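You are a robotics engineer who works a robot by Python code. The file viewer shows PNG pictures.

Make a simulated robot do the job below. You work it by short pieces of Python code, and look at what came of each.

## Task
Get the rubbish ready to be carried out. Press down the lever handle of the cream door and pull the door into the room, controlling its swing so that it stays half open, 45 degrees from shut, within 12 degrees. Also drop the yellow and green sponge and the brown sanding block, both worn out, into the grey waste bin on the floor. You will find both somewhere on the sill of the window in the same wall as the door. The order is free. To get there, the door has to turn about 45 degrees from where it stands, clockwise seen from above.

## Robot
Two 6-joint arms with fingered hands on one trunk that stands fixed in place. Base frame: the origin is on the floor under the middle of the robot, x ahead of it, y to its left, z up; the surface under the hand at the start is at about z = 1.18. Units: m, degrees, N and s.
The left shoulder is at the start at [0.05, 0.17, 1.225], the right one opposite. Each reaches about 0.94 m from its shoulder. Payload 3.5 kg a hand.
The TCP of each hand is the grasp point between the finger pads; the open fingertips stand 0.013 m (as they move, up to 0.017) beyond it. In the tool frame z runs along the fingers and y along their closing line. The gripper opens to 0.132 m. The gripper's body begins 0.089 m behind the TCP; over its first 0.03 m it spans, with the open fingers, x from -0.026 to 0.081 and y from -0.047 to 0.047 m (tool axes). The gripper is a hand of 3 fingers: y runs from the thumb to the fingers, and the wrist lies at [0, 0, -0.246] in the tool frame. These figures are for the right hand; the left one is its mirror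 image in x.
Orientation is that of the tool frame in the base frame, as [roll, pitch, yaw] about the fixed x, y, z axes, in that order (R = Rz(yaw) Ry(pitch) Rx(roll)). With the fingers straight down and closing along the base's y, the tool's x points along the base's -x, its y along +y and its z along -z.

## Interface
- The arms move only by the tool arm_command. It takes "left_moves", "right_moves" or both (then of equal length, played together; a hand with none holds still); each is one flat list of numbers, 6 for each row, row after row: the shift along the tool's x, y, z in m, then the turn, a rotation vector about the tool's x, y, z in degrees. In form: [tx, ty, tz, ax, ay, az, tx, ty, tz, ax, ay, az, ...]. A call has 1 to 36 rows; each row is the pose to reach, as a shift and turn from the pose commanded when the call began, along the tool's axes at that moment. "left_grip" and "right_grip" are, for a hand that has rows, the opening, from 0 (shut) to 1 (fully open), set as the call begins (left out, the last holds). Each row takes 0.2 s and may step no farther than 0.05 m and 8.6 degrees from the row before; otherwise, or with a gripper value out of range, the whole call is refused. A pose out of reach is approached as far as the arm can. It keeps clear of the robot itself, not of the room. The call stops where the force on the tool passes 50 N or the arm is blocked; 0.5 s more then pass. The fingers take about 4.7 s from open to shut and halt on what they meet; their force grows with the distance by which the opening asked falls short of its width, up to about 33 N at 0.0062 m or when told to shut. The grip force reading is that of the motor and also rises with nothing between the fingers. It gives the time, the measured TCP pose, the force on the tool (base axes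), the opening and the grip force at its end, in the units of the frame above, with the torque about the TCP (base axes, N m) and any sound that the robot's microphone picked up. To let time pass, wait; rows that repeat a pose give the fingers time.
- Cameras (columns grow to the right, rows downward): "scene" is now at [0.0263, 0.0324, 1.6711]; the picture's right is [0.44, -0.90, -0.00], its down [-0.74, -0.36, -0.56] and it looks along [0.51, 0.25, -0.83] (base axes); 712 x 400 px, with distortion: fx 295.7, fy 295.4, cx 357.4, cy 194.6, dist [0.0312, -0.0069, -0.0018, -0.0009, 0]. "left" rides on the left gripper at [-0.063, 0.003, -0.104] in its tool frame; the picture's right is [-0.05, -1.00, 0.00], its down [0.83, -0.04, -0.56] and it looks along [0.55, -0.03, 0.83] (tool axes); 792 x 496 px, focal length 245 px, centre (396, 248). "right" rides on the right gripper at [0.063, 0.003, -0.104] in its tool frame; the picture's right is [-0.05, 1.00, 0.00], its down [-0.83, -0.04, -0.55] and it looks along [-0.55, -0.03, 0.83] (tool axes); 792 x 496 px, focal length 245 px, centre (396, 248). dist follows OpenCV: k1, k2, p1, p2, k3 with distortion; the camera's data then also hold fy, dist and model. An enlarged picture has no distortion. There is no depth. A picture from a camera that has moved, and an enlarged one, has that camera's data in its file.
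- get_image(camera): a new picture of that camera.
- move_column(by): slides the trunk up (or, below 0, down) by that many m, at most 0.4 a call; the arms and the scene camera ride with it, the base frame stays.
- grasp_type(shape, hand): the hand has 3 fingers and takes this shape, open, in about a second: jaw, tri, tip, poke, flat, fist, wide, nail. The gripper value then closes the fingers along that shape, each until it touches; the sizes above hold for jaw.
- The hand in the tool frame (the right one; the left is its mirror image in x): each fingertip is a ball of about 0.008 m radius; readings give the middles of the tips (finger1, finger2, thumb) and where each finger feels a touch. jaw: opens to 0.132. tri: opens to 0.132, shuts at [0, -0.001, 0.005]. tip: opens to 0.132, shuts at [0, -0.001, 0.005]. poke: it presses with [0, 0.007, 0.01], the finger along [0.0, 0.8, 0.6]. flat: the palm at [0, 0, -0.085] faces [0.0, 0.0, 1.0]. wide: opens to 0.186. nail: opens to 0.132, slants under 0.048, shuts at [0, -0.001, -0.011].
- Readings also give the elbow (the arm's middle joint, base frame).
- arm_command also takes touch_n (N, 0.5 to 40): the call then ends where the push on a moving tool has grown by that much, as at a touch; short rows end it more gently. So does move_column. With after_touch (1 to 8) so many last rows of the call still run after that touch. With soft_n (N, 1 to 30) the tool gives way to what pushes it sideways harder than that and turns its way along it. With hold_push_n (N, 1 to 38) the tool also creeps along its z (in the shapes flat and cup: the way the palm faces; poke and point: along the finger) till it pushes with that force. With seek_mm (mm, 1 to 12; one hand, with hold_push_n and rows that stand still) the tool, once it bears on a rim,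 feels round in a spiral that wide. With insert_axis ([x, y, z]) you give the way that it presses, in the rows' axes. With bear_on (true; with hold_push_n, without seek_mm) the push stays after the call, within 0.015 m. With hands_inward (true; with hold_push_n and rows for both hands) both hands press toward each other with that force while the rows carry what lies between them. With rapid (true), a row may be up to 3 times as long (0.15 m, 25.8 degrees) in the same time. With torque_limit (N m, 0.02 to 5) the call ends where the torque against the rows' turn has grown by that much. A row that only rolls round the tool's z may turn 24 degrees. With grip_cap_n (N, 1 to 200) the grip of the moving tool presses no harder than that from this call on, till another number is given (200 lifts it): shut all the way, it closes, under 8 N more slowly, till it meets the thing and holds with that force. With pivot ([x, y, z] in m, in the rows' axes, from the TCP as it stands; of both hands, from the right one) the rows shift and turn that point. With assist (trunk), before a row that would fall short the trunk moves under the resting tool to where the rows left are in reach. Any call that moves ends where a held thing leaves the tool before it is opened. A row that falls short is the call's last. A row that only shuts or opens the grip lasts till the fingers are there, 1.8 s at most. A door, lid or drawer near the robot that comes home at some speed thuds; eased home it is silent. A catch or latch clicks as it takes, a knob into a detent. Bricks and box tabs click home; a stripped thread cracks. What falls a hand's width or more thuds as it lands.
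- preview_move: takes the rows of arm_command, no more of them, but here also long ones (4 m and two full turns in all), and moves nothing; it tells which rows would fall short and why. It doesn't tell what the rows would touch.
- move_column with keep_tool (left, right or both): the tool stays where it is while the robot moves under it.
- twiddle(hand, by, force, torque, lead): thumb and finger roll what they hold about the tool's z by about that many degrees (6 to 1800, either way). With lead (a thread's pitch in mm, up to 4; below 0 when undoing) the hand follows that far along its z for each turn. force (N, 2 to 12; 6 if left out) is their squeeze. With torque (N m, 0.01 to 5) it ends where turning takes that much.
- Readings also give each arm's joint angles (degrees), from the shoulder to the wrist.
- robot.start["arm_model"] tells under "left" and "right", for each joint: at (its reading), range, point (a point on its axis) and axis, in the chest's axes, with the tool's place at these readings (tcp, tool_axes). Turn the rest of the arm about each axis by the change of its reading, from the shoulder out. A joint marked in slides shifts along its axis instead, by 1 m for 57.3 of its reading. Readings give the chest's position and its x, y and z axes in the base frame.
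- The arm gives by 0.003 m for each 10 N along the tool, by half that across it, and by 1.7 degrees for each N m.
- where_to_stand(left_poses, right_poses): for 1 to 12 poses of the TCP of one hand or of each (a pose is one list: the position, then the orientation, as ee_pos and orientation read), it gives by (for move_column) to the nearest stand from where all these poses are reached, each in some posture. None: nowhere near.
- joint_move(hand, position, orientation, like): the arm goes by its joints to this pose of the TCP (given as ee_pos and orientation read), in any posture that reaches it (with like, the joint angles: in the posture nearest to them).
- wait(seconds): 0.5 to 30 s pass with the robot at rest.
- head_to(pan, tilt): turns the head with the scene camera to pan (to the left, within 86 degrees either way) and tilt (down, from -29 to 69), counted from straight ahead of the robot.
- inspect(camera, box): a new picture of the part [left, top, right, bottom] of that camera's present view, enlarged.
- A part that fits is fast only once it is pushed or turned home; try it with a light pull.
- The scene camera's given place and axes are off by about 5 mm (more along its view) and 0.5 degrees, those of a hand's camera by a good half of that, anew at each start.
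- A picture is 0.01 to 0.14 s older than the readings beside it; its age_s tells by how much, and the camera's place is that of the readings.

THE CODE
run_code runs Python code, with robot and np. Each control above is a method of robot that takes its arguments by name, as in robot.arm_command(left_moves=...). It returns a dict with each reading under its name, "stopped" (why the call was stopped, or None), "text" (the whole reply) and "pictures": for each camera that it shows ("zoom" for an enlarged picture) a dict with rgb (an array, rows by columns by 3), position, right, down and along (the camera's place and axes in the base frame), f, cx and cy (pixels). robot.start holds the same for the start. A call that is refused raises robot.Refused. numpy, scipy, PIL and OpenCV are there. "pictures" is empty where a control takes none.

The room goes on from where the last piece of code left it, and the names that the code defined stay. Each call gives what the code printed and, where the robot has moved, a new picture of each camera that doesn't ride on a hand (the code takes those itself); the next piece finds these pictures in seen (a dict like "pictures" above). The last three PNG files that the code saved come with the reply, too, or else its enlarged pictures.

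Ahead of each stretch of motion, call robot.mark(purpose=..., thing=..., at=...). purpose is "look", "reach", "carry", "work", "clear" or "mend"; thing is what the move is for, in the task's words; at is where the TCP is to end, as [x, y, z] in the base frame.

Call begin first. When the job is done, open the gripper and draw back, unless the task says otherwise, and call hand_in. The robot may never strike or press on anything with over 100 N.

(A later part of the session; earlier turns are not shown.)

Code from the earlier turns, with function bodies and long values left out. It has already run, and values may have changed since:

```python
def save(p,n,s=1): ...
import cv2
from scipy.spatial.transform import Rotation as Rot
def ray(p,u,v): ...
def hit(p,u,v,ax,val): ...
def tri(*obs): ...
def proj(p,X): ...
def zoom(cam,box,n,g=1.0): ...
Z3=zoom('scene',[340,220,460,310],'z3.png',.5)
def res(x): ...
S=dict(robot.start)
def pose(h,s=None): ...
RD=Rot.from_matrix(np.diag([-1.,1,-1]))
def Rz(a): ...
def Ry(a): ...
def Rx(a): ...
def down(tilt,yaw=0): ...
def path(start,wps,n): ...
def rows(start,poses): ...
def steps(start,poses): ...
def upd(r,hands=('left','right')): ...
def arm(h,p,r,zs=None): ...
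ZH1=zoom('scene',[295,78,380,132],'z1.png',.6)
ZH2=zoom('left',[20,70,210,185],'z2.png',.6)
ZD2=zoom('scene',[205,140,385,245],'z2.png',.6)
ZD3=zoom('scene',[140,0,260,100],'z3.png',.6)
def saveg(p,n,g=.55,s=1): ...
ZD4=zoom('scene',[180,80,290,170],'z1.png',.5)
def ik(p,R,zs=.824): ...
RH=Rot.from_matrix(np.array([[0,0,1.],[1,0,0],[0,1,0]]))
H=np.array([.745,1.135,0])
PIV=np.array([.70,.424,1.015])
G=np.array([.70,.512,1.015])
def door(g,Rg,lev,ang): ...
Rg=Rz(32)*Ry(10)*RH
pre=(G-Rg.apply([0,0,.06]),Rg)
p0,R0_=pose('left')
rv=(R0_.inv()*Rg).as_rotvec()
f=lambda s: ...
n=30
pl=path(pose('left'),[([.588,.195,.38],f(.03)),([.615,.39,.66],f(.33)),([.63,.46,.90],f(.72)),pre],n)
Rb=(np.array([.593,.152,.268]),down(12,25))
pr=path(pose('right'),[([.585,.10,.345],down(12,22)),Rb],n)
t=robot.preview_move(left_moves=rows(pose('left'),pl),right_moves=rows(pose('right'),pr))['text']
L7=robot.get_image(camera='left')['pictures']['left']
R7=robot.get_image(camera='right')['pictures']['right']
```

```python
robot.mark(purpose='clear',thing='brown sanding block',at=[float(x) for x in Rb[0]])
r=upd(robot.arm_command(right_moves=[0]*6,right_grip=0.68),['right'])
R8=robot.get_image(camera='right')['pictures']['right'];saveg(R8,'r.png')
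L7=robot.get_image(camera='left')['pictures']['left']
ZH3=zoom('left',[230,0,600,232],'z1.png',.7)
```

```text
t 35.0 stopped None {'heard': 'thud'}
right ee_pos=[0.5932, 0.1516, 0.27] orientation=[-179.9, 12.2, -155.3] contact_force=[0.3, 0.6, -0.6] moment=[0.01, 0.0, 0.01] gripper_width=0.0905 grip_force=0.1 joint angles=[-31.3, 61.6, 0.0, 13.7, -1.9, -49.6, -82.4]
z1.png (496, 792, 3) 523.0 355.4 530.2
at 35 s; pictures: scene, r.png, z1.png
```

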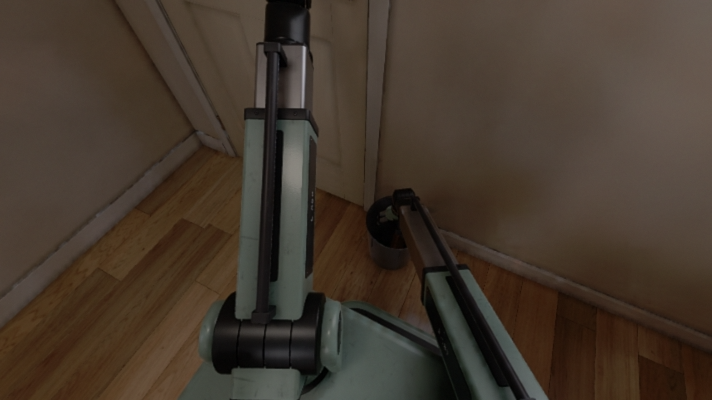

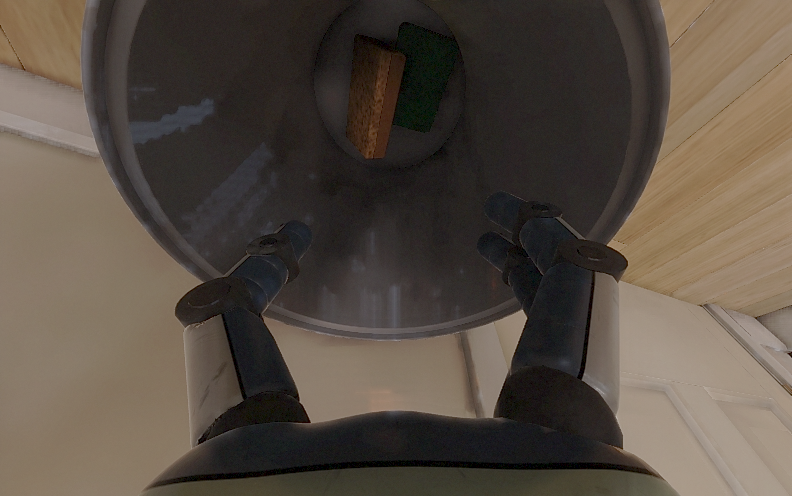

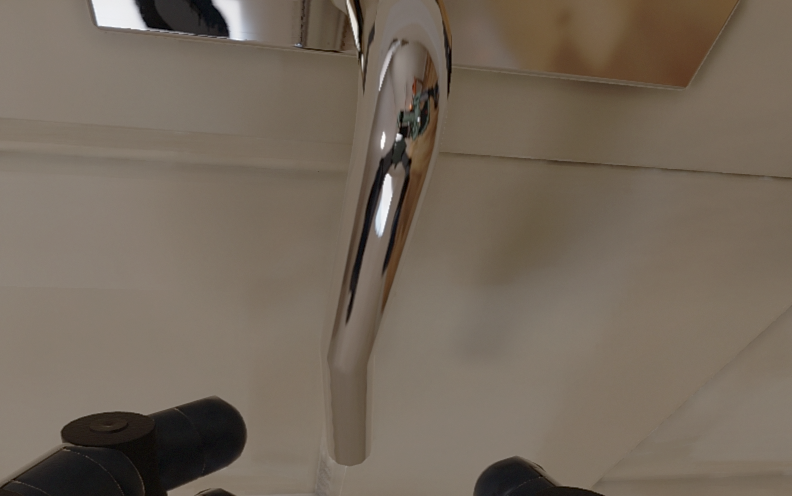

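```python
print('TL',tri((ZH1,391,68),(ZH2,100,108),(ZH3,97,27)),tri((ZH2,100,108),(ZH3,97,27)))
print('BL',tri((ZH1,404,327),(ZH2,619,263),(ZH3,687,88)),tri((ZH2,619,263),(ZH3,687,88)))
print('end',tri((ZH1,159,188),(ZH2,108,359),(ZH3,348,449)),tri((ZH2,108,359),(ZH3,348,449)))
print('kink',tri((ZH1,256,215),(ZH2,250,369),(ZH3,347,352)),tri((ZH2,250,369),(ZH3,347,352)))
for x in (.695,.70):
  print(x,[hit(ZH3,u,v,0,x) for u,v in [(398,130),(385,200),(366,280),(347,352),(347,400),(348,449)]])
print([hit(ZH2,u,v,2,1.017) for u,v in [(108,359),(180,363),(250,369),(340,368),(420,367),(462,320),(445,240)]])
print([hit(ZH1,u,v,0,.698) for u,v in [(159,188),(256,215),(310,235),(360,252)]],hit(ZH1,410,220,0,.722))
# finger shape in the tool frame
p,R=pose('left')
for u,v,xt in [(422,299,-.021),(313,365,-.022),(752,357,-.009),(879,435,-.010)]:
    o,d=ray(L7,u/1.5,v/1.5);o=R.inv().apply(o-p);d=R.inv().apply(d);print(o+d*(xt-o[0])/d[0])
print(S['left_fingertips'])
print('hinge',tri((ZD3,278,171),(L7,527/1.5,459/1.5)))
ZD5=zoom('left',[290,270,420,350],'z1.png',.6)
```

```text
TL (array([0.748 , 0.4405, 1.0773]), [0.0041893762858799845, 0.0038998156866905855, 0.0019591733717263604]) (array([0.7507, 0.441 , 1.0793]), [0.0017015986824208968, 0.001701598682420685])
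BL (array([0.7487, 0.4415, 0.9271]), [0.0029571615612798276, 0.004122921963221933, 0.0027197970477756553]) (array([0.7491, 0.4408, 0.9292]), [0.0031020560310247728, 0.003102056031024807])
end (array([0.7007, 0.5412, 1.0125]), [0.004668735762931957, 0.003614273267751108, 0.0014571815883169612]) (array([0.7031, 0.5443, 1.0133]), [0.000902778349018775, 0.0009027783490189517])
kink (array([0.6956, 0.4856, 1.0209]), [0.004696982078999386, 0.004444958168323195, 0.0022677088379241908]) (array([0.698 , 0.4876, 1.0222]), [0.002390178820752203, 0.002390178820752137])
0.695 [array([0.695 , 0.426 , 1.0192]), array([0.695 , 0.4388, 1.0192]), array([0.695 , 0.4581, 1.0201]), array([0.695 , 0.4816, 1.0218]), array([0.695 , 0.5024, 1.0192]), array([0.695 , 0.5303, 1.0155])]
0.7 [array([0.7   , 0.4287, 1.0179]), array([0.7   , 0.4421, 1.0178]), array([0.7   , 0.4623, 1.0188]), array([0.7   , 0.487 , 1.0205]), array([0.7   , 0.5088, 1.0179]), array([0.7   , 0.5381, 1.014 ])]
[array([0.7019, 0.5407, 1.017 ]), array([0.7003, 0.5184, 1.017 ]), array([0.698 , 0.4969, 1.017 ]), array([0.6977, 0.4683, 1.017 ]), array([0.6975, 0.4428, 1.017 ]), array([0.7115, 0.4259, 1.017 ]), array([0.7353, 0.4254, 1.017 ])]
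[array([0.698 , 0.5397, 1.009 ]), array([0.698 , 0.4879, 1.0123]), array([0.698 , 0.46  , 1.0112]), array([0.698 , 0.4344, 1.0111])] [0.722  0.4214 1.0159]
[-0.021   0.0477 -0.0124]
[-0.022   0.0542 -0.0475]
[-0.009  -0.0453 -0.0147]
[-0.01   -0.061  -0.0473]
[[-0.0122, 0.0336, 0.0051], [0.0117, 0.0347, 0.0046], [0.0006, -0.0351, 0.0038]]
hinge (array([0.7359, 1.1227, 1.0581]), [0.007551836793947694, 0.007551836793947586])
z1.png (496, 792, 3) 1490.4 645.8 -129.7
at 35 s; pictures: z1.png
```

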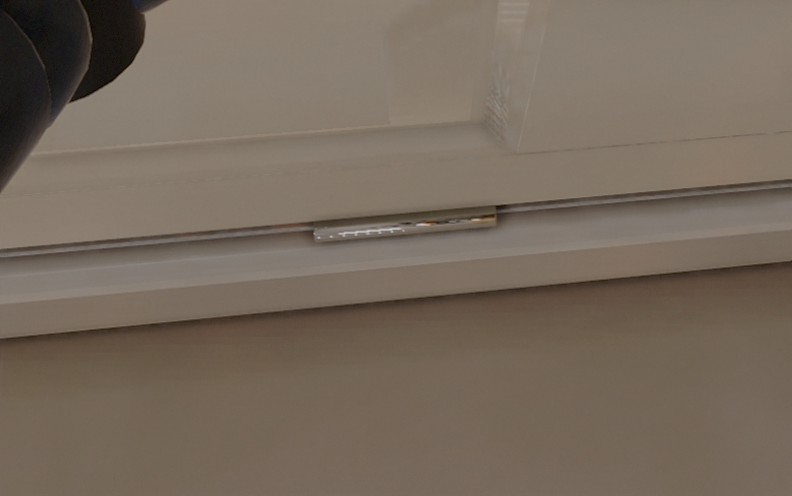

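```python
PIV=np.array([.70,.422,1.017]);G=np.array([.699,.511,1.018])-Rg.apply([0,0,.001])
n=9
pl=path(pose('left'),[(G,Rg)],n)
pr=path(pose('right'),[([.588,.125,.35],down(12,23)),([.565,0.0,.46],down(12,15))],n)
print(steps(pose('right'),pr),steps(pose('left'),pl))
t=robot.preview_move(left_moves=rows(pose('left'),pl),right_moves=rows(pose('right'),pr))['text'];print(t)
if t.startswith('every row'):
    robot.mark(purpose='reach',thing='lever handle of the cream door',at=[float(x) for x in G])
    r=upd(robot.arm_command(left_moves=rows(pose('left'),pl),right_moves=rows(pose('right'),pr),left_grip=0.27))
    print({k:v for k,v in r.items() if k.startswith('left') and ('touch' in k or 'fingertips' in k)})
    L8=robot.get_image(camera='left')['pictures']['left'];saveg(L8,'l.png',.6,1.5)
```

```text
(np.float64(0.0403557863042922), np.float64(2.0766783722718136)) (np.float64(0.009399978892157984), np.float64(0.02232968640986471))
every row is in reach
left fingertips at the last pose, as now bent (base frame): [[0.713, 0.506, 1.052], [0.701, 0.526, 1.053], [0.696, 0.509, 0.984]]
right fingertips at the last pose, as now bent (base frame): [[0.541, 0.049, 0.451], [0.564, 0.055, 0.456], [0.581, -0.053, 0.455]]
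t 37.4 stopped None {}
left ee_pos=[0.6985, 0.5109, 1.021] orientation=[99.9, 0.0, 121.9] contact_force=[0.7, 0.2, -0.6] moment=[0.04, 0.03, 0.01] gripper_width=0.0359 grip_force=0.1 joint angles=[25.6, 115.9, 0.0, 7.2, -10.5, -36.2, 9.5]
right ee_pos=[0.565, 0.0012, 0.4591] orientation=[179.8, 11.7, -164.7] contact_force=[-0.2, 0.0, 0.5] moment=[-0.01, 0.02, 0.01] gripper_width=0.091 grip_force=0.1 joint angles=[-18.5, 75.9, 0.0, 5.0, -0.5, -64.1, -86.6]
{'left_fingertips': [[-0.0122, 0.0249, 0.0049], [0.0116, 0.0262, 0.0051], [0.0, -0.0267, 0.0038]]}
at 37 s; pictures: scene, l.png
```

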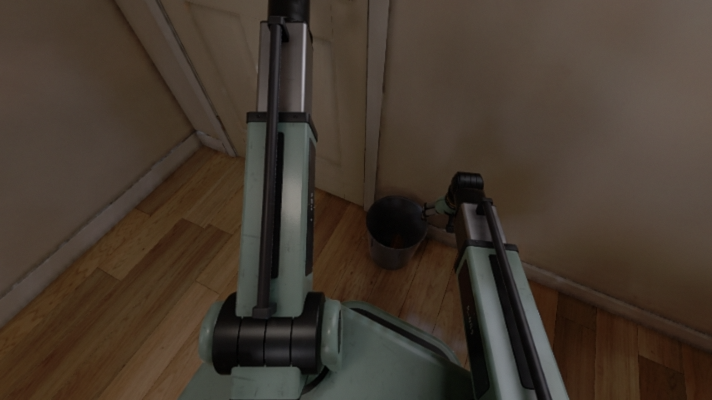

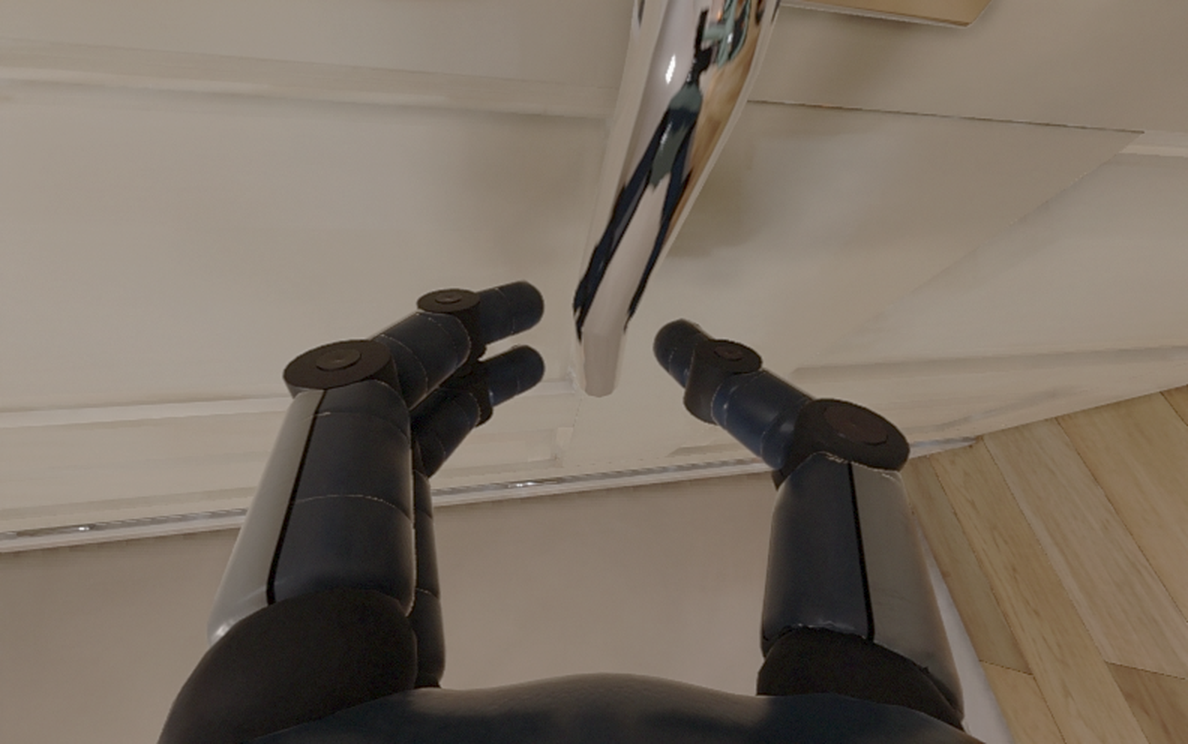

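```python
ZH4=zoom('left',[320,170,480,280],'z1.png',.6)
p,R=pose('left')
for n_,a,b in [('kink',(603/1.5,333/1.5),(347,352)),('end',(600/1.5,384/1.5),(348,449)),('BL',(968/1.5,25/1.5),(687,88))]:
    X,e=tri((L8,*a),(ZH3,*b));print(n_,X,e,R.inv().apply(X-p))
for X in ([.698,.487,1.0215],[.699,.511,1.018],[.702,.542,1.0135]): print(proj(ZH4,X))
```

```text
z1.png (496, 792, 3) 1103.1 378.0 351.7
kink [0.687  0.473  1.0237] [4.702534870195292e-06, 4.702534870039149e-06] [-0.0261 -0.0025 -0.0298]
end [0.7019 0.541  1.0129] [0.0005188898951477569, 0.000518889895147601] [ 0.0237 -0.0048  0.0199]
BL [0.7511 0.4381 0.9262] [0.0015358789952548252, 0.001535878995254601] [-0.0896 -0.0923  0.0224]
[389.7723 207.196 ]
[389.0241 312.6697]
[386.7542 391.1972]
at 37 s; pictures: z1.png
```

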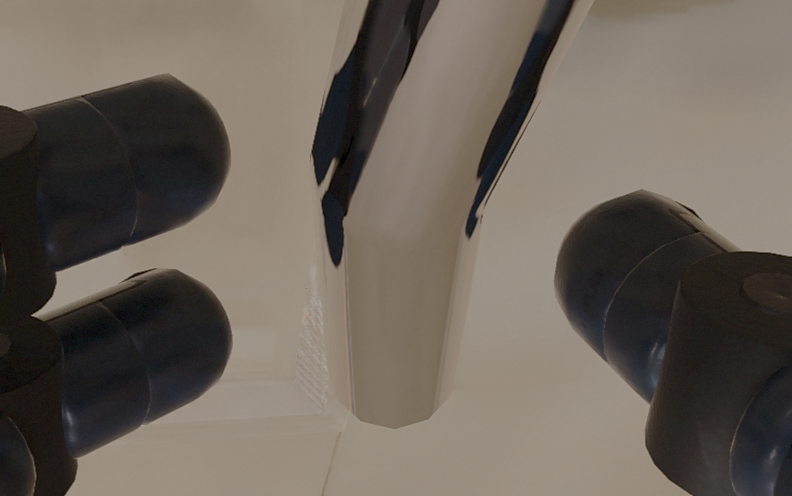

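```python
r=upd(robot.arm_command(left_moves=[0,-.0015,.0005]+[0,-.003,.001]*5,left_grip=0.0,grip_cap_n=200),['left'])
def ft(r): print({k:v for k,v in r.items() if k.startswith('left') and ('touch' in k or 'fingertips' in k or 'mean' in k)})
ft(r)
L9=robot.get_image(camera='left')['pictures']['left'];saveg(L9,'l.png',.6,1)
```

```text
t 38.6 stopped None {}
left ee_pos=[0.6979, 0.5101, 1.017] orientation=[99.9, 0.0, 121.9] contact_force=[0.1, -1.0, -0.4] moment=[0.03, -0.01, -0.03] gripper_width=0.0098 grip_force=0.1 joint angles=[25.6, 115.6, 0.0, 7.1, -10.6, -35.8, 9.7]
{'left_fingertips': [[-0.0122, 0.0134, 0.0058], [0.0122, 0.0177, 0.0042], [0.0003, -0.0118, 0.0056]], 'left_touch': [None, [0.0118, 0.0111, 0.0061], [0.0017, -0.0051, 0.0033]]}
at 39 s; pictures: scene, l.png
```

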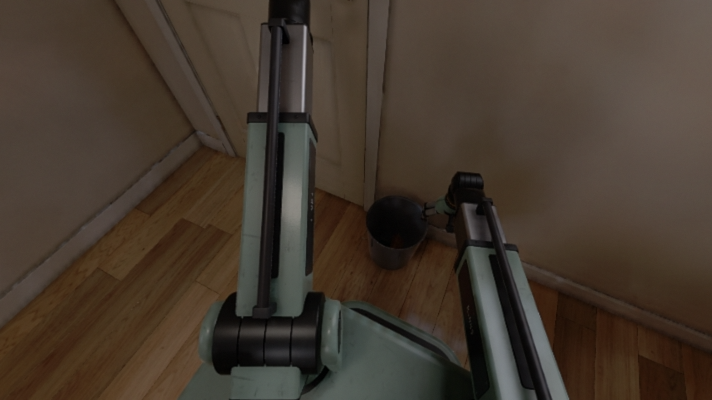

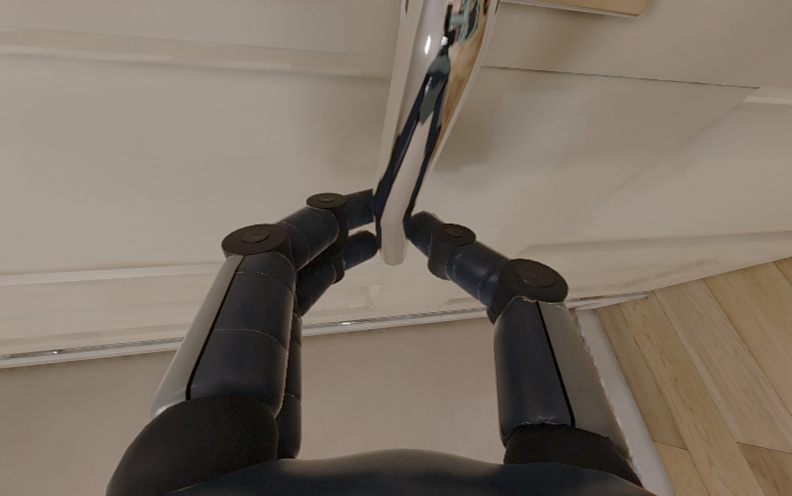

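```python
g0,Rg0=pose('left')
def seq(a,b,n,ramp=.3):
    t=(np.arange(n)+.5)/n; v=np.minimum(1,np.minimum(t,1-t)/ramp); return a+(b-a)*np.cumsum(v)/v.sum()
ps=[door(g0,Rg0,l,0) for l in seq(0,28,10)]
robot.mark(purpose='work',thing='lever handle of the cream door',at=[float(x) for x in door(g0,Rg0,38,0)[0]])
r=upd(robot.arm_command(left_moves=rows((g0,Rg0),ps),touch_n=24),['left']);ft(r)
def lever_angle():
    p,R=pose('left');a=p-PIV;b=g0-PIV
    return np.degrees(np.arctan2(b[2],b[1])-np.arctan2(a[2],a[1]))
print(lever_angle(),ps[-1][0])
L9=robot.get_image(camera='left')['pictures']['left'];saveg(L9,'l.png',.6,1)
```

```text
t 41.3 stopped None {}
left ee_pos=[0.7044, 0.4987, 0.9756] orientation=[115.3, 23.5, 124.9] contact_force=[13.5, -0.9, 3.7] moment=[0.12, 0.06, -0.05] gripper_width=0.0058 grip_force=33.2 joint angles=[27.8, 116.2, 0.0, 8.2, 4.3, -49.4, 21.3]
{'left_fingertips': [[-0.011, -0.0001, 0.0011], [0.0117, 0.0165, 0.0044], [0.0002, -0.0046, 0.0007]], 'left_touch': [None, [0.0134, 0.0122, 0.0026], [-0.0001, -0.0011, -0.0017]]}
28.358634768283725 [0.6979 0.4998 0.9756]
at 41 s; pictures: scene, l.png
```

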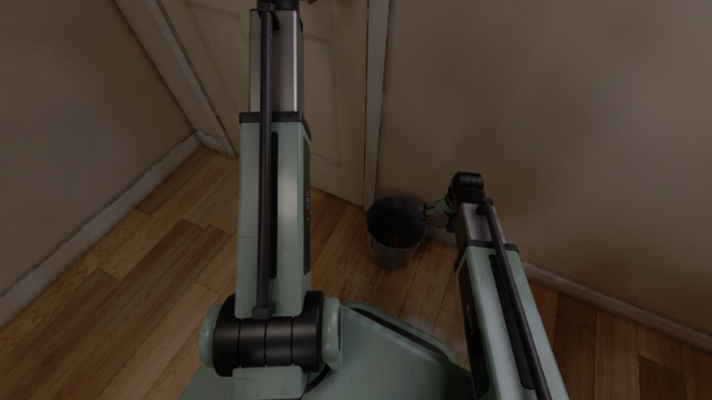

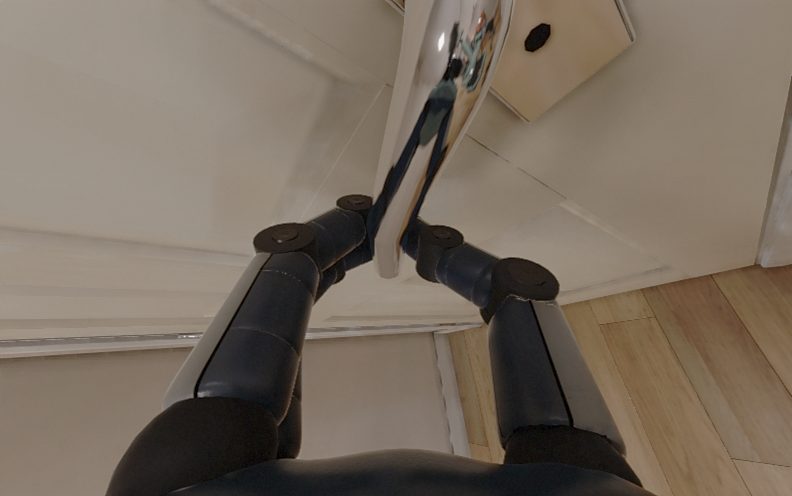

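```python
cmd=door(g0,Rg0,28,0)
n=12
ps=[door(g0+np.array([.005*min(1,(k+1)/4),0,0]),Rg0,28+(k+1)*1.6,0) for k in range(n)]
r=upd(robot.arm_command(left_moves=rows(cmd,ps),touch_n=9),['left']);ft(r)
print(lever_angle(),ps[-1][0]);print(r['text'][:600])
L9=robot.get_image(camera='left')['pictures']['left'];saveg(L9,'l.png',.6,1)
```

```text
t 42.5 stopped stopped in row 4 (left hand): the held thing left the tool; the commanded pose is now the measured one {}
left ee_pos=[0.6993, 0.4991, 0.9721] orientation=[117.4, 25.1, 126.0] contact_force=[0.1, 0.2, 1.4] moment=[0.0, 0.12, -0.1] gripper_width=0.0003 grip_force=32.8 joint angles=[28.3, 116.5, 0.0, 8.2, 5.5, -51.3, 22.4]
{'left_fingertips': [[-0.012, -0.0053, 0.0002], [0.0121, 0.0044, 0.0007], [0.0, 0.0014, -0.002]], 'left_touch': [None, [0.0169, 0.0293, -0.0361], None]}
30.21483474924966 [0.7029 0.4819 0.9524]
clock: 42.5
left_ee_pos: [0.6993, 0.4991, 0.9721]
left_orientation: [117.4, 25.1, 126.0]
left_contact_force: [0.1, 0.2, 1.4]
left_moment: [0.0, 0.12, -0.1]
left_gripper_width: 0.0003
left_grip_force: 32.8
left_shape: jaw
left_fingertips: [[-0.012, -0.0053, 0.0002], [0.0121, 0.0044, 0.0007], [0.0, 0.0014, -0.002]]
left_touch: [-, [0.0169, 0.0293, -0.0361], -]
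left_joint angles: [28.3, 116.5, 0.0, 8.2, 5.5, -51.3, 22.4]
left_elbow: [0.4174, 0.3666, 1.029]
right_ee_pos: [0.5652, 0.0008, 0.4593]
right_orientation: [179.9, 11.6, -164.8]
right_contact_force: [-0.2, 0.2, 1.4]
right_moment: [0.0, -0.0
at 42 s; pictures: scene, l.png
```

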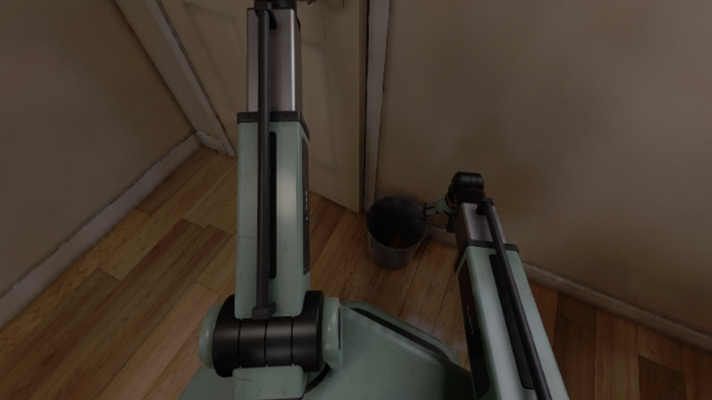

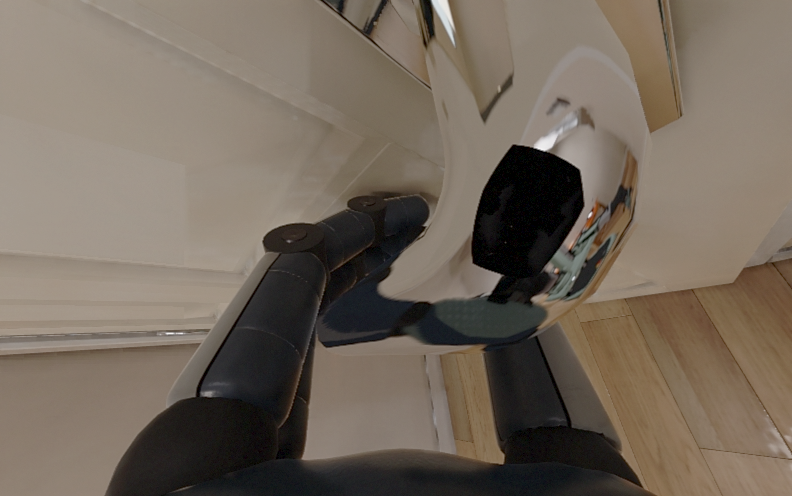

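```python
L10=robot.get_image(camera='left')['pictures']['left'];saveg(L10,'l.png',.6,1)
P3=robot.get_image(camera='scene')['pictures']['scene'];saveg(P3,'s.png',.6,2)
ZD6=zoom('scene',[300,150,420,240],'z1.png',.5)
```

```text
z1.png (398, 712, 3) 1306.5 344.4 196.9
at 42 s; pictures: l.png, s.png, z1.png
```

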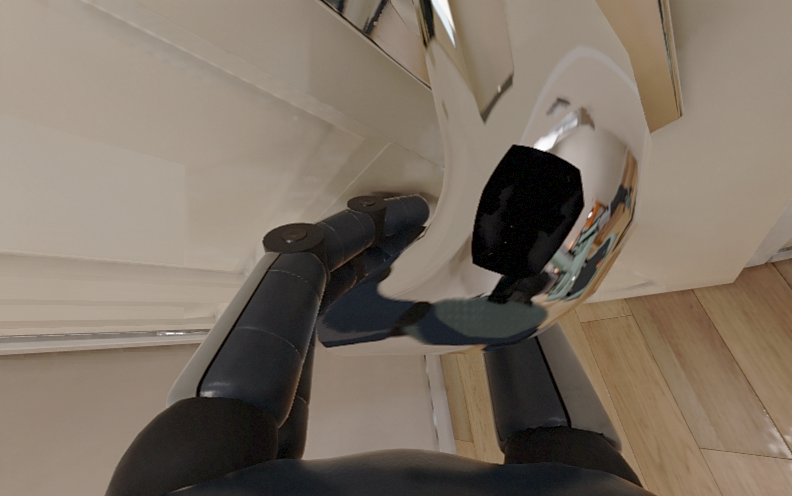

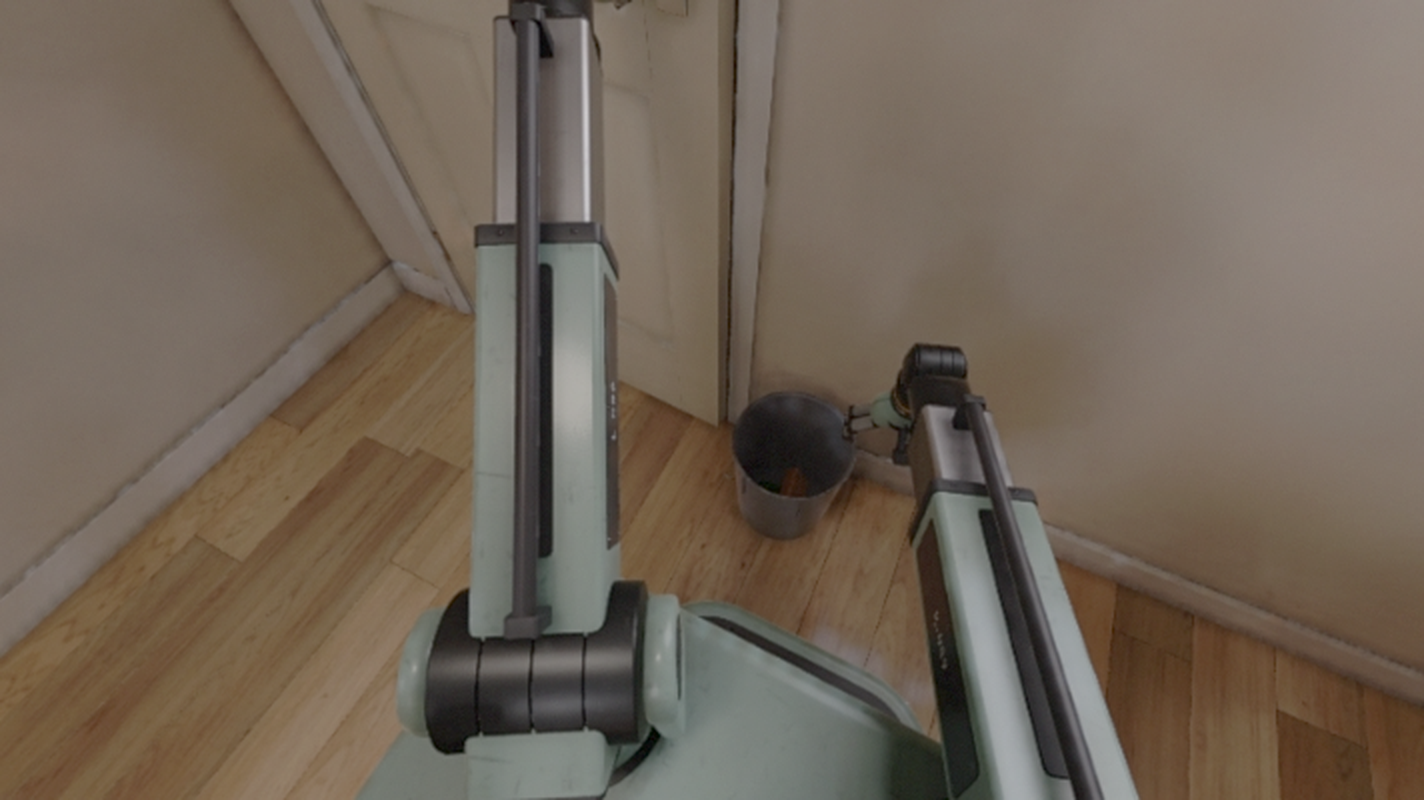

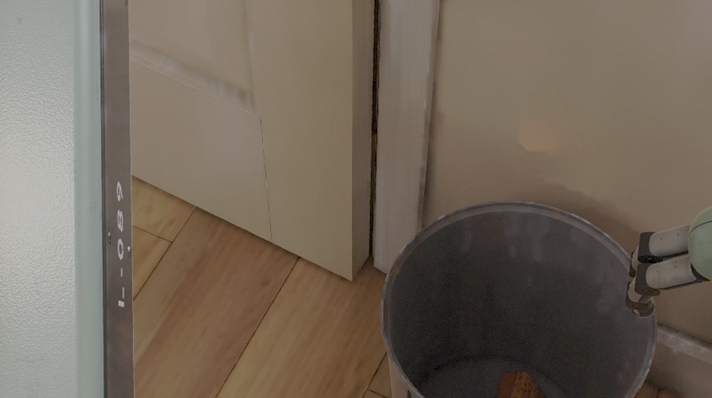

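```python
c=hit(ZD6,352,281,2,0.008);c0=hit(Z3,192,96,2,0.008);print(c,c0,np.degrees(np.arctan2(c0[0]-c[0],H[1]-c[1])))
cur=pose('left')
gh=g0+np.array([.010,-.002,0])
A=seq(0.9,44,36,.33)
def sm(x): x=np.clip(x,0,1);return x*x*(3-2*x)
e=cur[0]-door(gh,Rg0,30.2,.9)[0];print(e,np.degrees((cur[1].inv()*door(gh,Rg0,30.2,.9)[1]).magnitude()))
ps=[]
for a in A:
    p,R=door(gh,Rg0,30.2*(1-sm((a-4.5)/11)),a);ps.append((p+e*(1-sm((a-.9)/3)),R))
print(steps(cur,ps))
for q in ps[::4]+ps[-1:]: print(q[0],ik(*q))
t=robot.preview_move(left_moves=rows(cur,ps))['text'];print(t)
```

```text
[0.6997 0.3545 0.008 ] [0.7443 0.3485 0.008 ] 3.273053507651359
[ 0.0014  0.002  -0.0016] 1.0492747591513008
(np.float64(0.02175527477914431), np.float64(7.102002819815032))
[0.6985 0.4992 0.9721] [ 28.87  116.305   0.562   7.475 -50.91   20.577]
[0.6774 0.4996 0.9732] [ 30.936 117.196   0.547  11.799 -52.368  16.421]
[0.6308 0.5085 0.9789] [ 36.305 118.856   0.517  20.83  -54.388   4.288]
[0.5624 0.534  1.0131] [ 45.671 120.361   0.469  36.889 -49.417 -29.634]
[0.4891 0.5615 1.017 ] [ 59.677 120.537   0.463  56.921 -61.606 -47.106]
[0.4197 0.5978 1.017 ] [ 72.685 118.686   0.49   70.577 -76.534 -57.124]
[0.3559 0.6421 1.017 ] [ 82.492 115.698   0.543  79.135 -90.275 -63.938]
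[0.3111 0.681  1.017 ] [ 87.759 113.28    0.595  83.242 -99.513 -67.818]
[0.2879 0.7044 1.017 ] [  89.966  112.       0.628   84.879 -104.168  -69.627]
[0.2828 0.7098 1.017 ] [  90.4    111.721    0.636   85.197 -105.171  -70.006]
every row is in reach
left fingertips at the last pose, as now bent (base frame): [[0.279, 0.697, 1.01], [0.286, 0.72, 1.019], [0.28, 0.709, 1.017]]
at 42 s; pictures: scene
```

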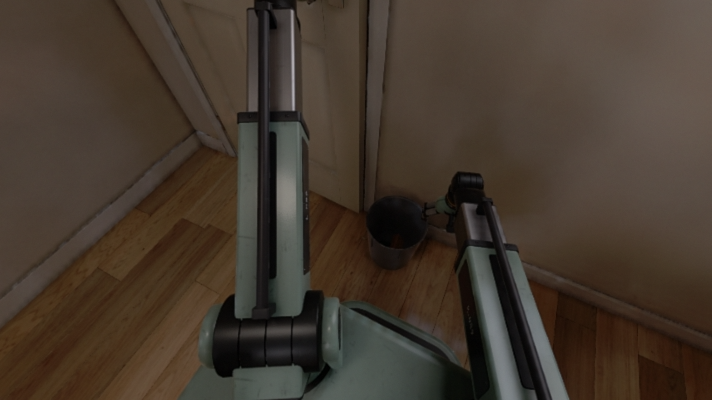

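```python
ps=[]
for a in A:
    p,R=door(gh,Rg0,30.2*(1-sm((a-4.5)/15)),a);ps.append((p+e*(1-sm((a-.9)/3)),R))
t=robot.preview_move(left_moves=rows(cur,ps))['text']
if t.startswith('every row'):
    robot.mark(purpose='work',thing='cream door',at=[float(x) for x in ps[-1][0]])
    r=upd(robot.arm_command(left_moves=rows(cur,ps)),['left']);ft(r)
    L11=robot.get_image(camera='left')['pictures']['left'];saveg(L11,'l.png',.6,1)
    P4=robot.get_image(camera='scene')['pictures']['scene'];saveg(P4,'s.png',.6,2)
else: print(t)
```

```text
t 50.2 stopped None {'heard': 'thud'}
left ee_pos=[0.2798, 0.7097, 1.0144] orientation=[99.5, -0.1, 78.0] contact_force=[0.1, 0.0, -0.3] moment=[0.01, 0.0, 0.0] gripper_width=0.0 grip_force=3.5 joint angles=[90.6, 111.5, 0.0, 12.2, 85.5, -105.0, -70.2]
{'left_fingertips': [[-0.0118, 0.002, 0.0046], [0.0123, 0.0028, 0.0051], [-0.0004, -0.0069, 0.0021]]}
at 50 s; pictures: scene, l.png, s.png
```

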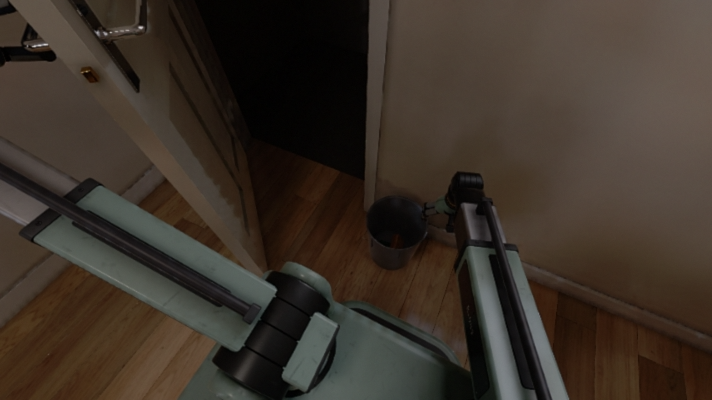

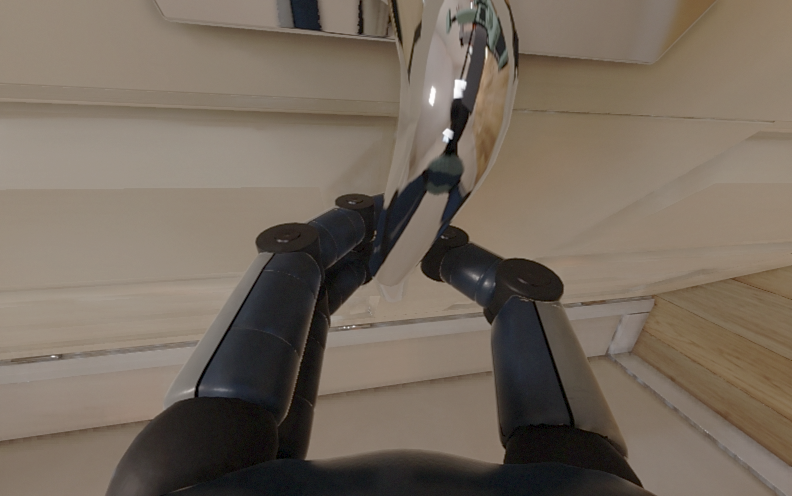

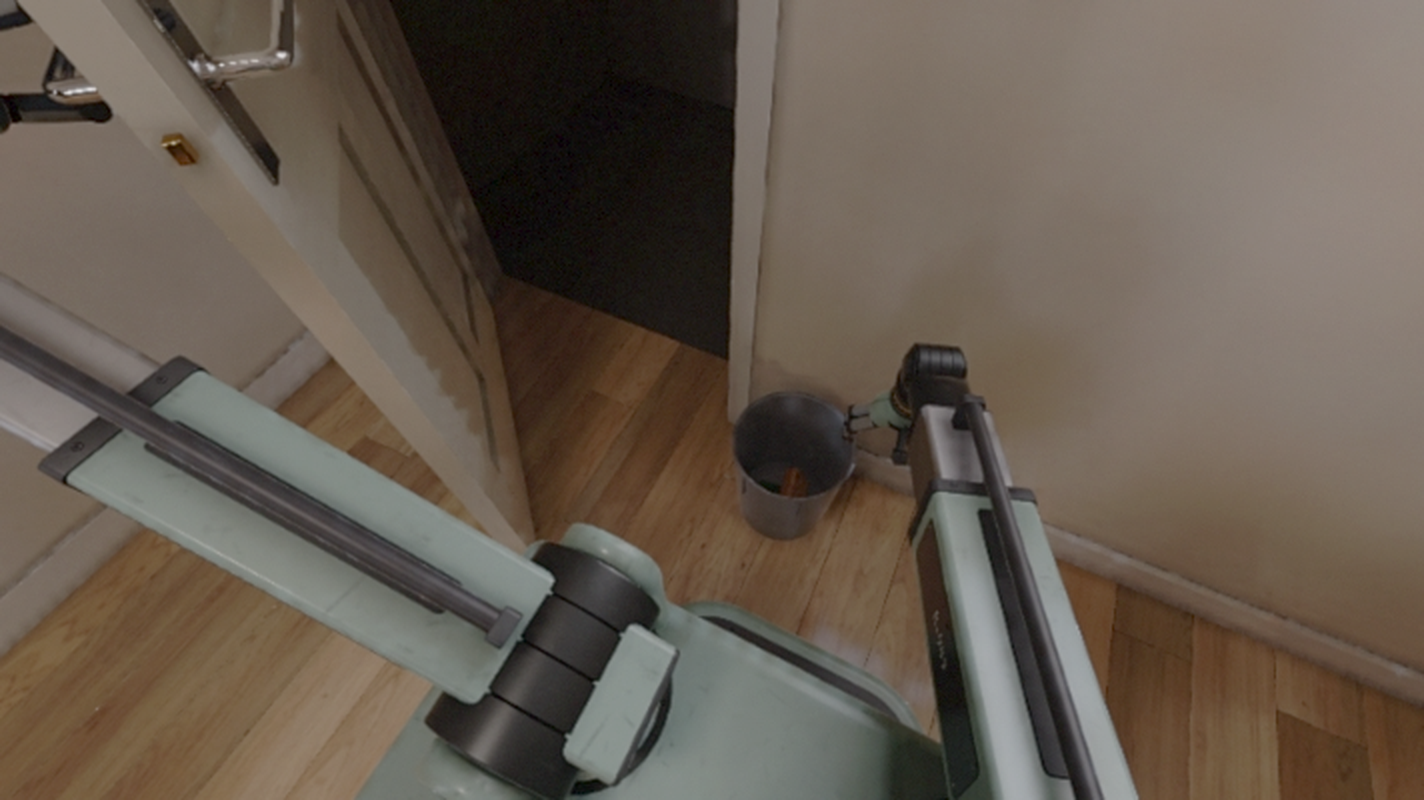

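```python
L12=robot.get_image(camera='left')['pictures']['left'];saveg(L12,'l.png',.6,1)
ZD7=zoom('scene',[170,130,400,290],'z1.png',.5)
a=hit(P4,535/2,540/2,2,.008);b=hit(P4,494/2,312/2,2,.008);print(a,b,np.degrees(np.arctan2(b[0]-a[0],b[1]-a[1])))
for uv,X0 in [((166,21),[.7507,.440,1.0785]),((652,63),[.7505,.439,.927])]:
    X=hit(L11,*uv,2,X0[2]);print(X,np.degrees(np.arctan2(H[0]-X[0],H[1]-X[1])-np.arctan2(H[0]-X0[0],H[1]-X0[1])))
```

```text
z1.png (398, 712, 3) 736.1 533.3 160.3
[0.2644 0.5887 0.008 ] [0.7591 1.0862 0.008 ] 44.84530348613177
[0.2563 0.6378 1.0785] 44.97972515201619
[0.2576 0.6367 0.927 ] 44.82144403479253
at 50 s; pictures: l.png, z1.png
```

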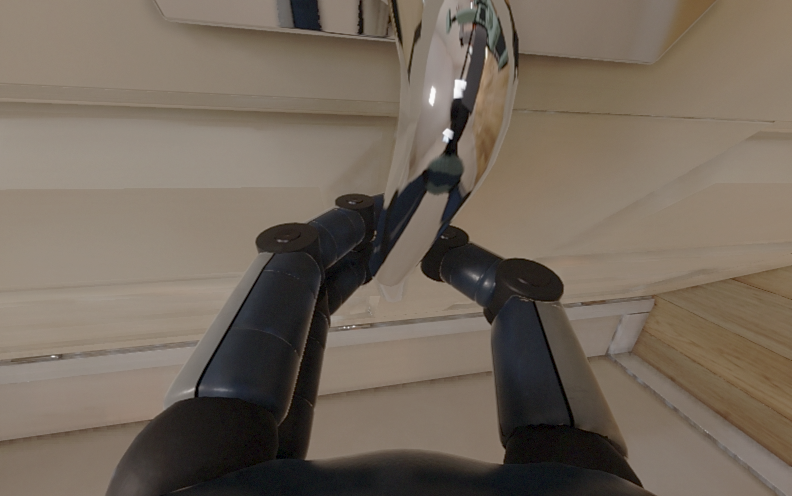

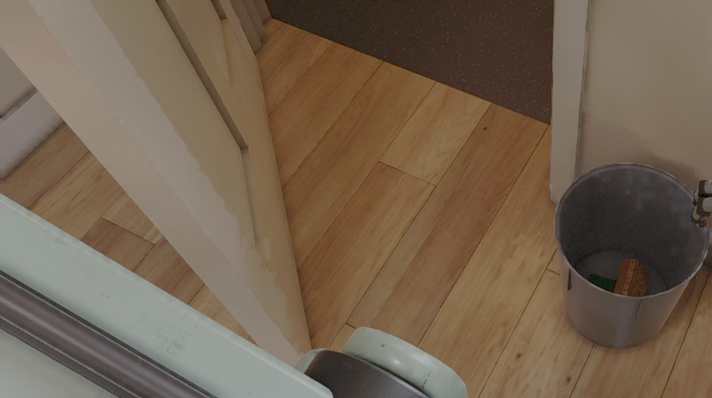

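```python
end=(np.array([.155,.745,1.03]),Rz(3)*Ry(10)*RH)
robot.mark(purpose='clear',thing='lever handle of the cream door',at=[float(x) for x in end[0]])
r=upd(robot.arm_command(left_moves=[0]*6,left_grip=0.45),['left']);ft(r)
cur=pose('left')
ps=path(cur,[(cur[0]-cur[1].apply([0,0,.06]),Rz(3)*cur[1]),end],9)
print(ik(*end),steps(cur,ps))
t=robot.preview_move(left_moves=rows(cur,ps))['text'];print(t)
if t.startswith('every row') and S['left_gripper_width']>.045:
    r=upd(robot.arm_command(left_moves=rows(cur,ps),left_grip=0.8));ft(r)
L13=robot.get_image(camera='left')['pictures']['left'];saveg(L13,'l.png',.6,1)
```

```text
t 51.2 stopped None {}
left ee_pos=[0.2801, 0.7098, 1.0144] orientation=[99.5, -0.1, 78.0] contact_force=[-0.6, 0.0, 0.0] moment=[0.01, 0.01, 0.04] gripper_width=0.0593 grip_force=0.0 joint angles=[90.6, 111.5, 0.0, 12.2, 85.5, -105.0, -70.2]
{'left_mean force': [0.0, 0.3, -0.07], 'left_fingertips': [[-0.0122, 0.0371, 0.0057], [0.0118, 0.0376, 0.005], [-0.0005, -0.0391, 0.004]]}
[ 103.686  113.255    0.63    84.837 -103.67   -68.301] (np.float64(0.020700221345772575), np.float64(3.776333587804431))
every row is in reach
left fingertips at the last pose, as now bent (base frame): [[0.17, 0.733, 1.067], [0.168, 0.757, 1.067], [0.154, 0.744, 0.991]]
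t 53.6 stopped None {}
left ee_pos=[0.1572, 0.7429, 1.0289] orientation=[100.0, 0.1, 93.1] contact_force=[0.2, -0.4, 0.6] moment=[0.03, 0.02, 0.03] gripper_width=0.1042 grip_force=0.0 joint angles=[103.6, 113.4, 0.0, 11.9, 84.8, -103.6, -68.1]
right ee_pos=[0.5648, 0.0013, 0.4595] orientation=[179.9, 11.7, -164.7] contact_force=[-0.1, 0.1, 0.2] moment=[0.0, -0.01, 0.0] gripper_width=0.091 grip_force=0.0 joint angles=[-18.6, 75.9, 0.0, 5.0, -0.5, -64.2, -86.5]
{'left_fingertips': [[-0.0116, 0.0609, 0.0047], [0.0117, 0.0603, 0.005], [-0.0005, -0.0617, 0.004]]}
at 54 s; pictures: scene, l.png
```

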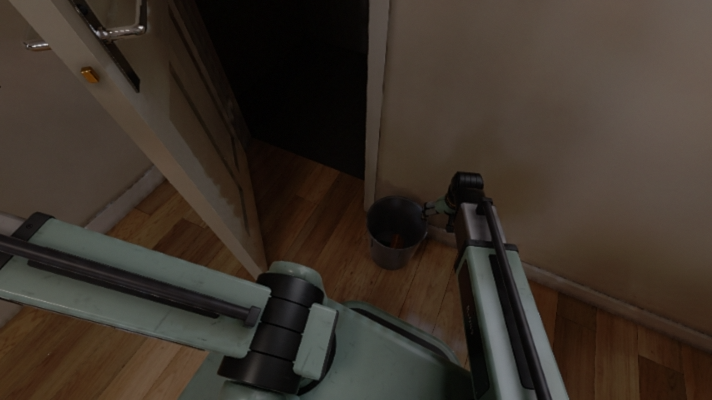

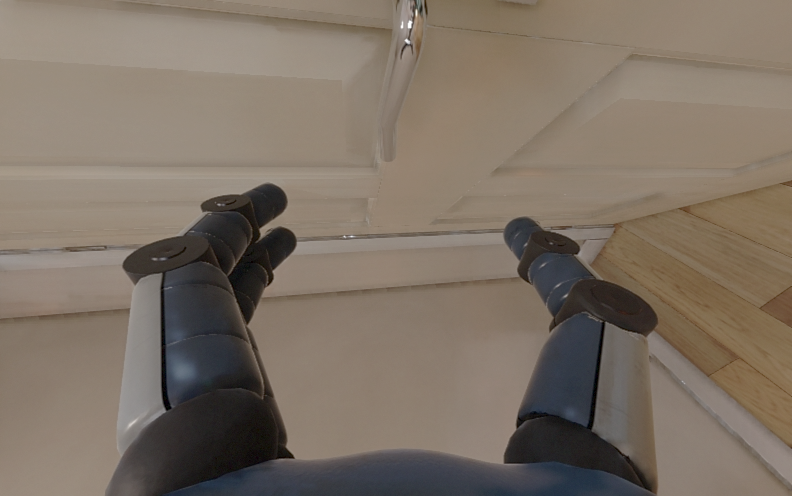

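```python
r=upd(robot.wait(seconds=2),[])
ZD8=zoom('scene',[170,130,400,290],'z1.png',.5)
g=lambda z:cv2.cvtColor(z['rgb'].astype(np.uint8),cv2.COLOR_RGB2GRAY).astype(np.float32)[0:190,20:300]
print('door shift px',cv2.phaseCorrelate(g(ZD7),g(ZD8)))
a=hit(ZD8,311,346,2,.008);b=hit(ZD8,257,62,2,.008);print(np.degrees(np.arctan2(b[0]-a[0],b[1]-a[1])))
print('bin rim',[hit(ZD8,u,v,2,.26) for u,v in [(556,222),(632,163),(630,296)]])
ZB=zoom('scene',[345,185,450,275],'z2.png',.45)
```

```text
t 55.6 stopped None {}
z1.png (398, 712, 3) 736.1 533.3 160.3
door shift px ((0.01070695865126936, -0.012165493399336924), 0.946300236577237)
44.29007495815455
bin rim [array([0.5544, 0.253 , 0.26  ]), array([0.7115, 0.1877, 0.26  ]), array([0.4895, 0.1017, 0.26  ])]
z2.png (398, 712, 3) 1306.5 179.2 42.3
at 56 s; pictures: scene, z1.png, z2.png
```

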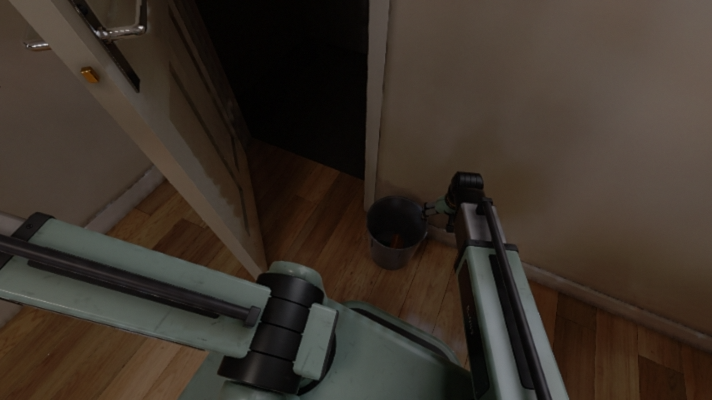

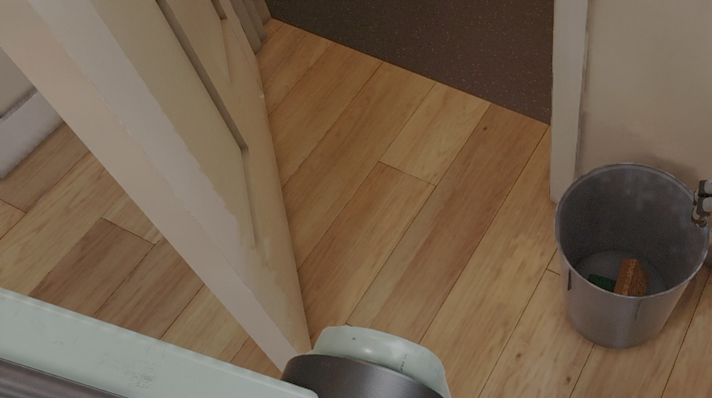

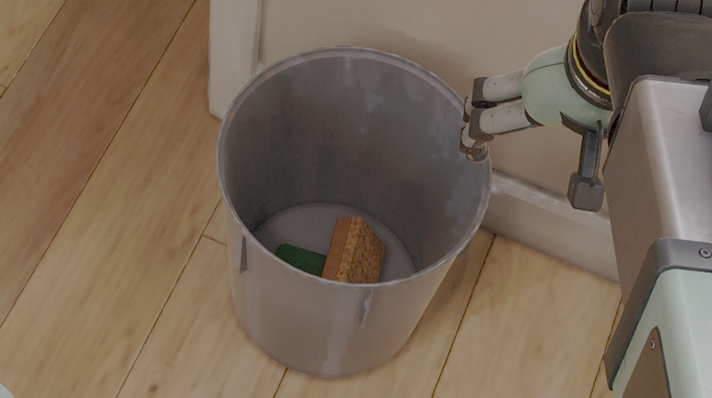

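Request:
hand_in()

```text
Handed in.
```

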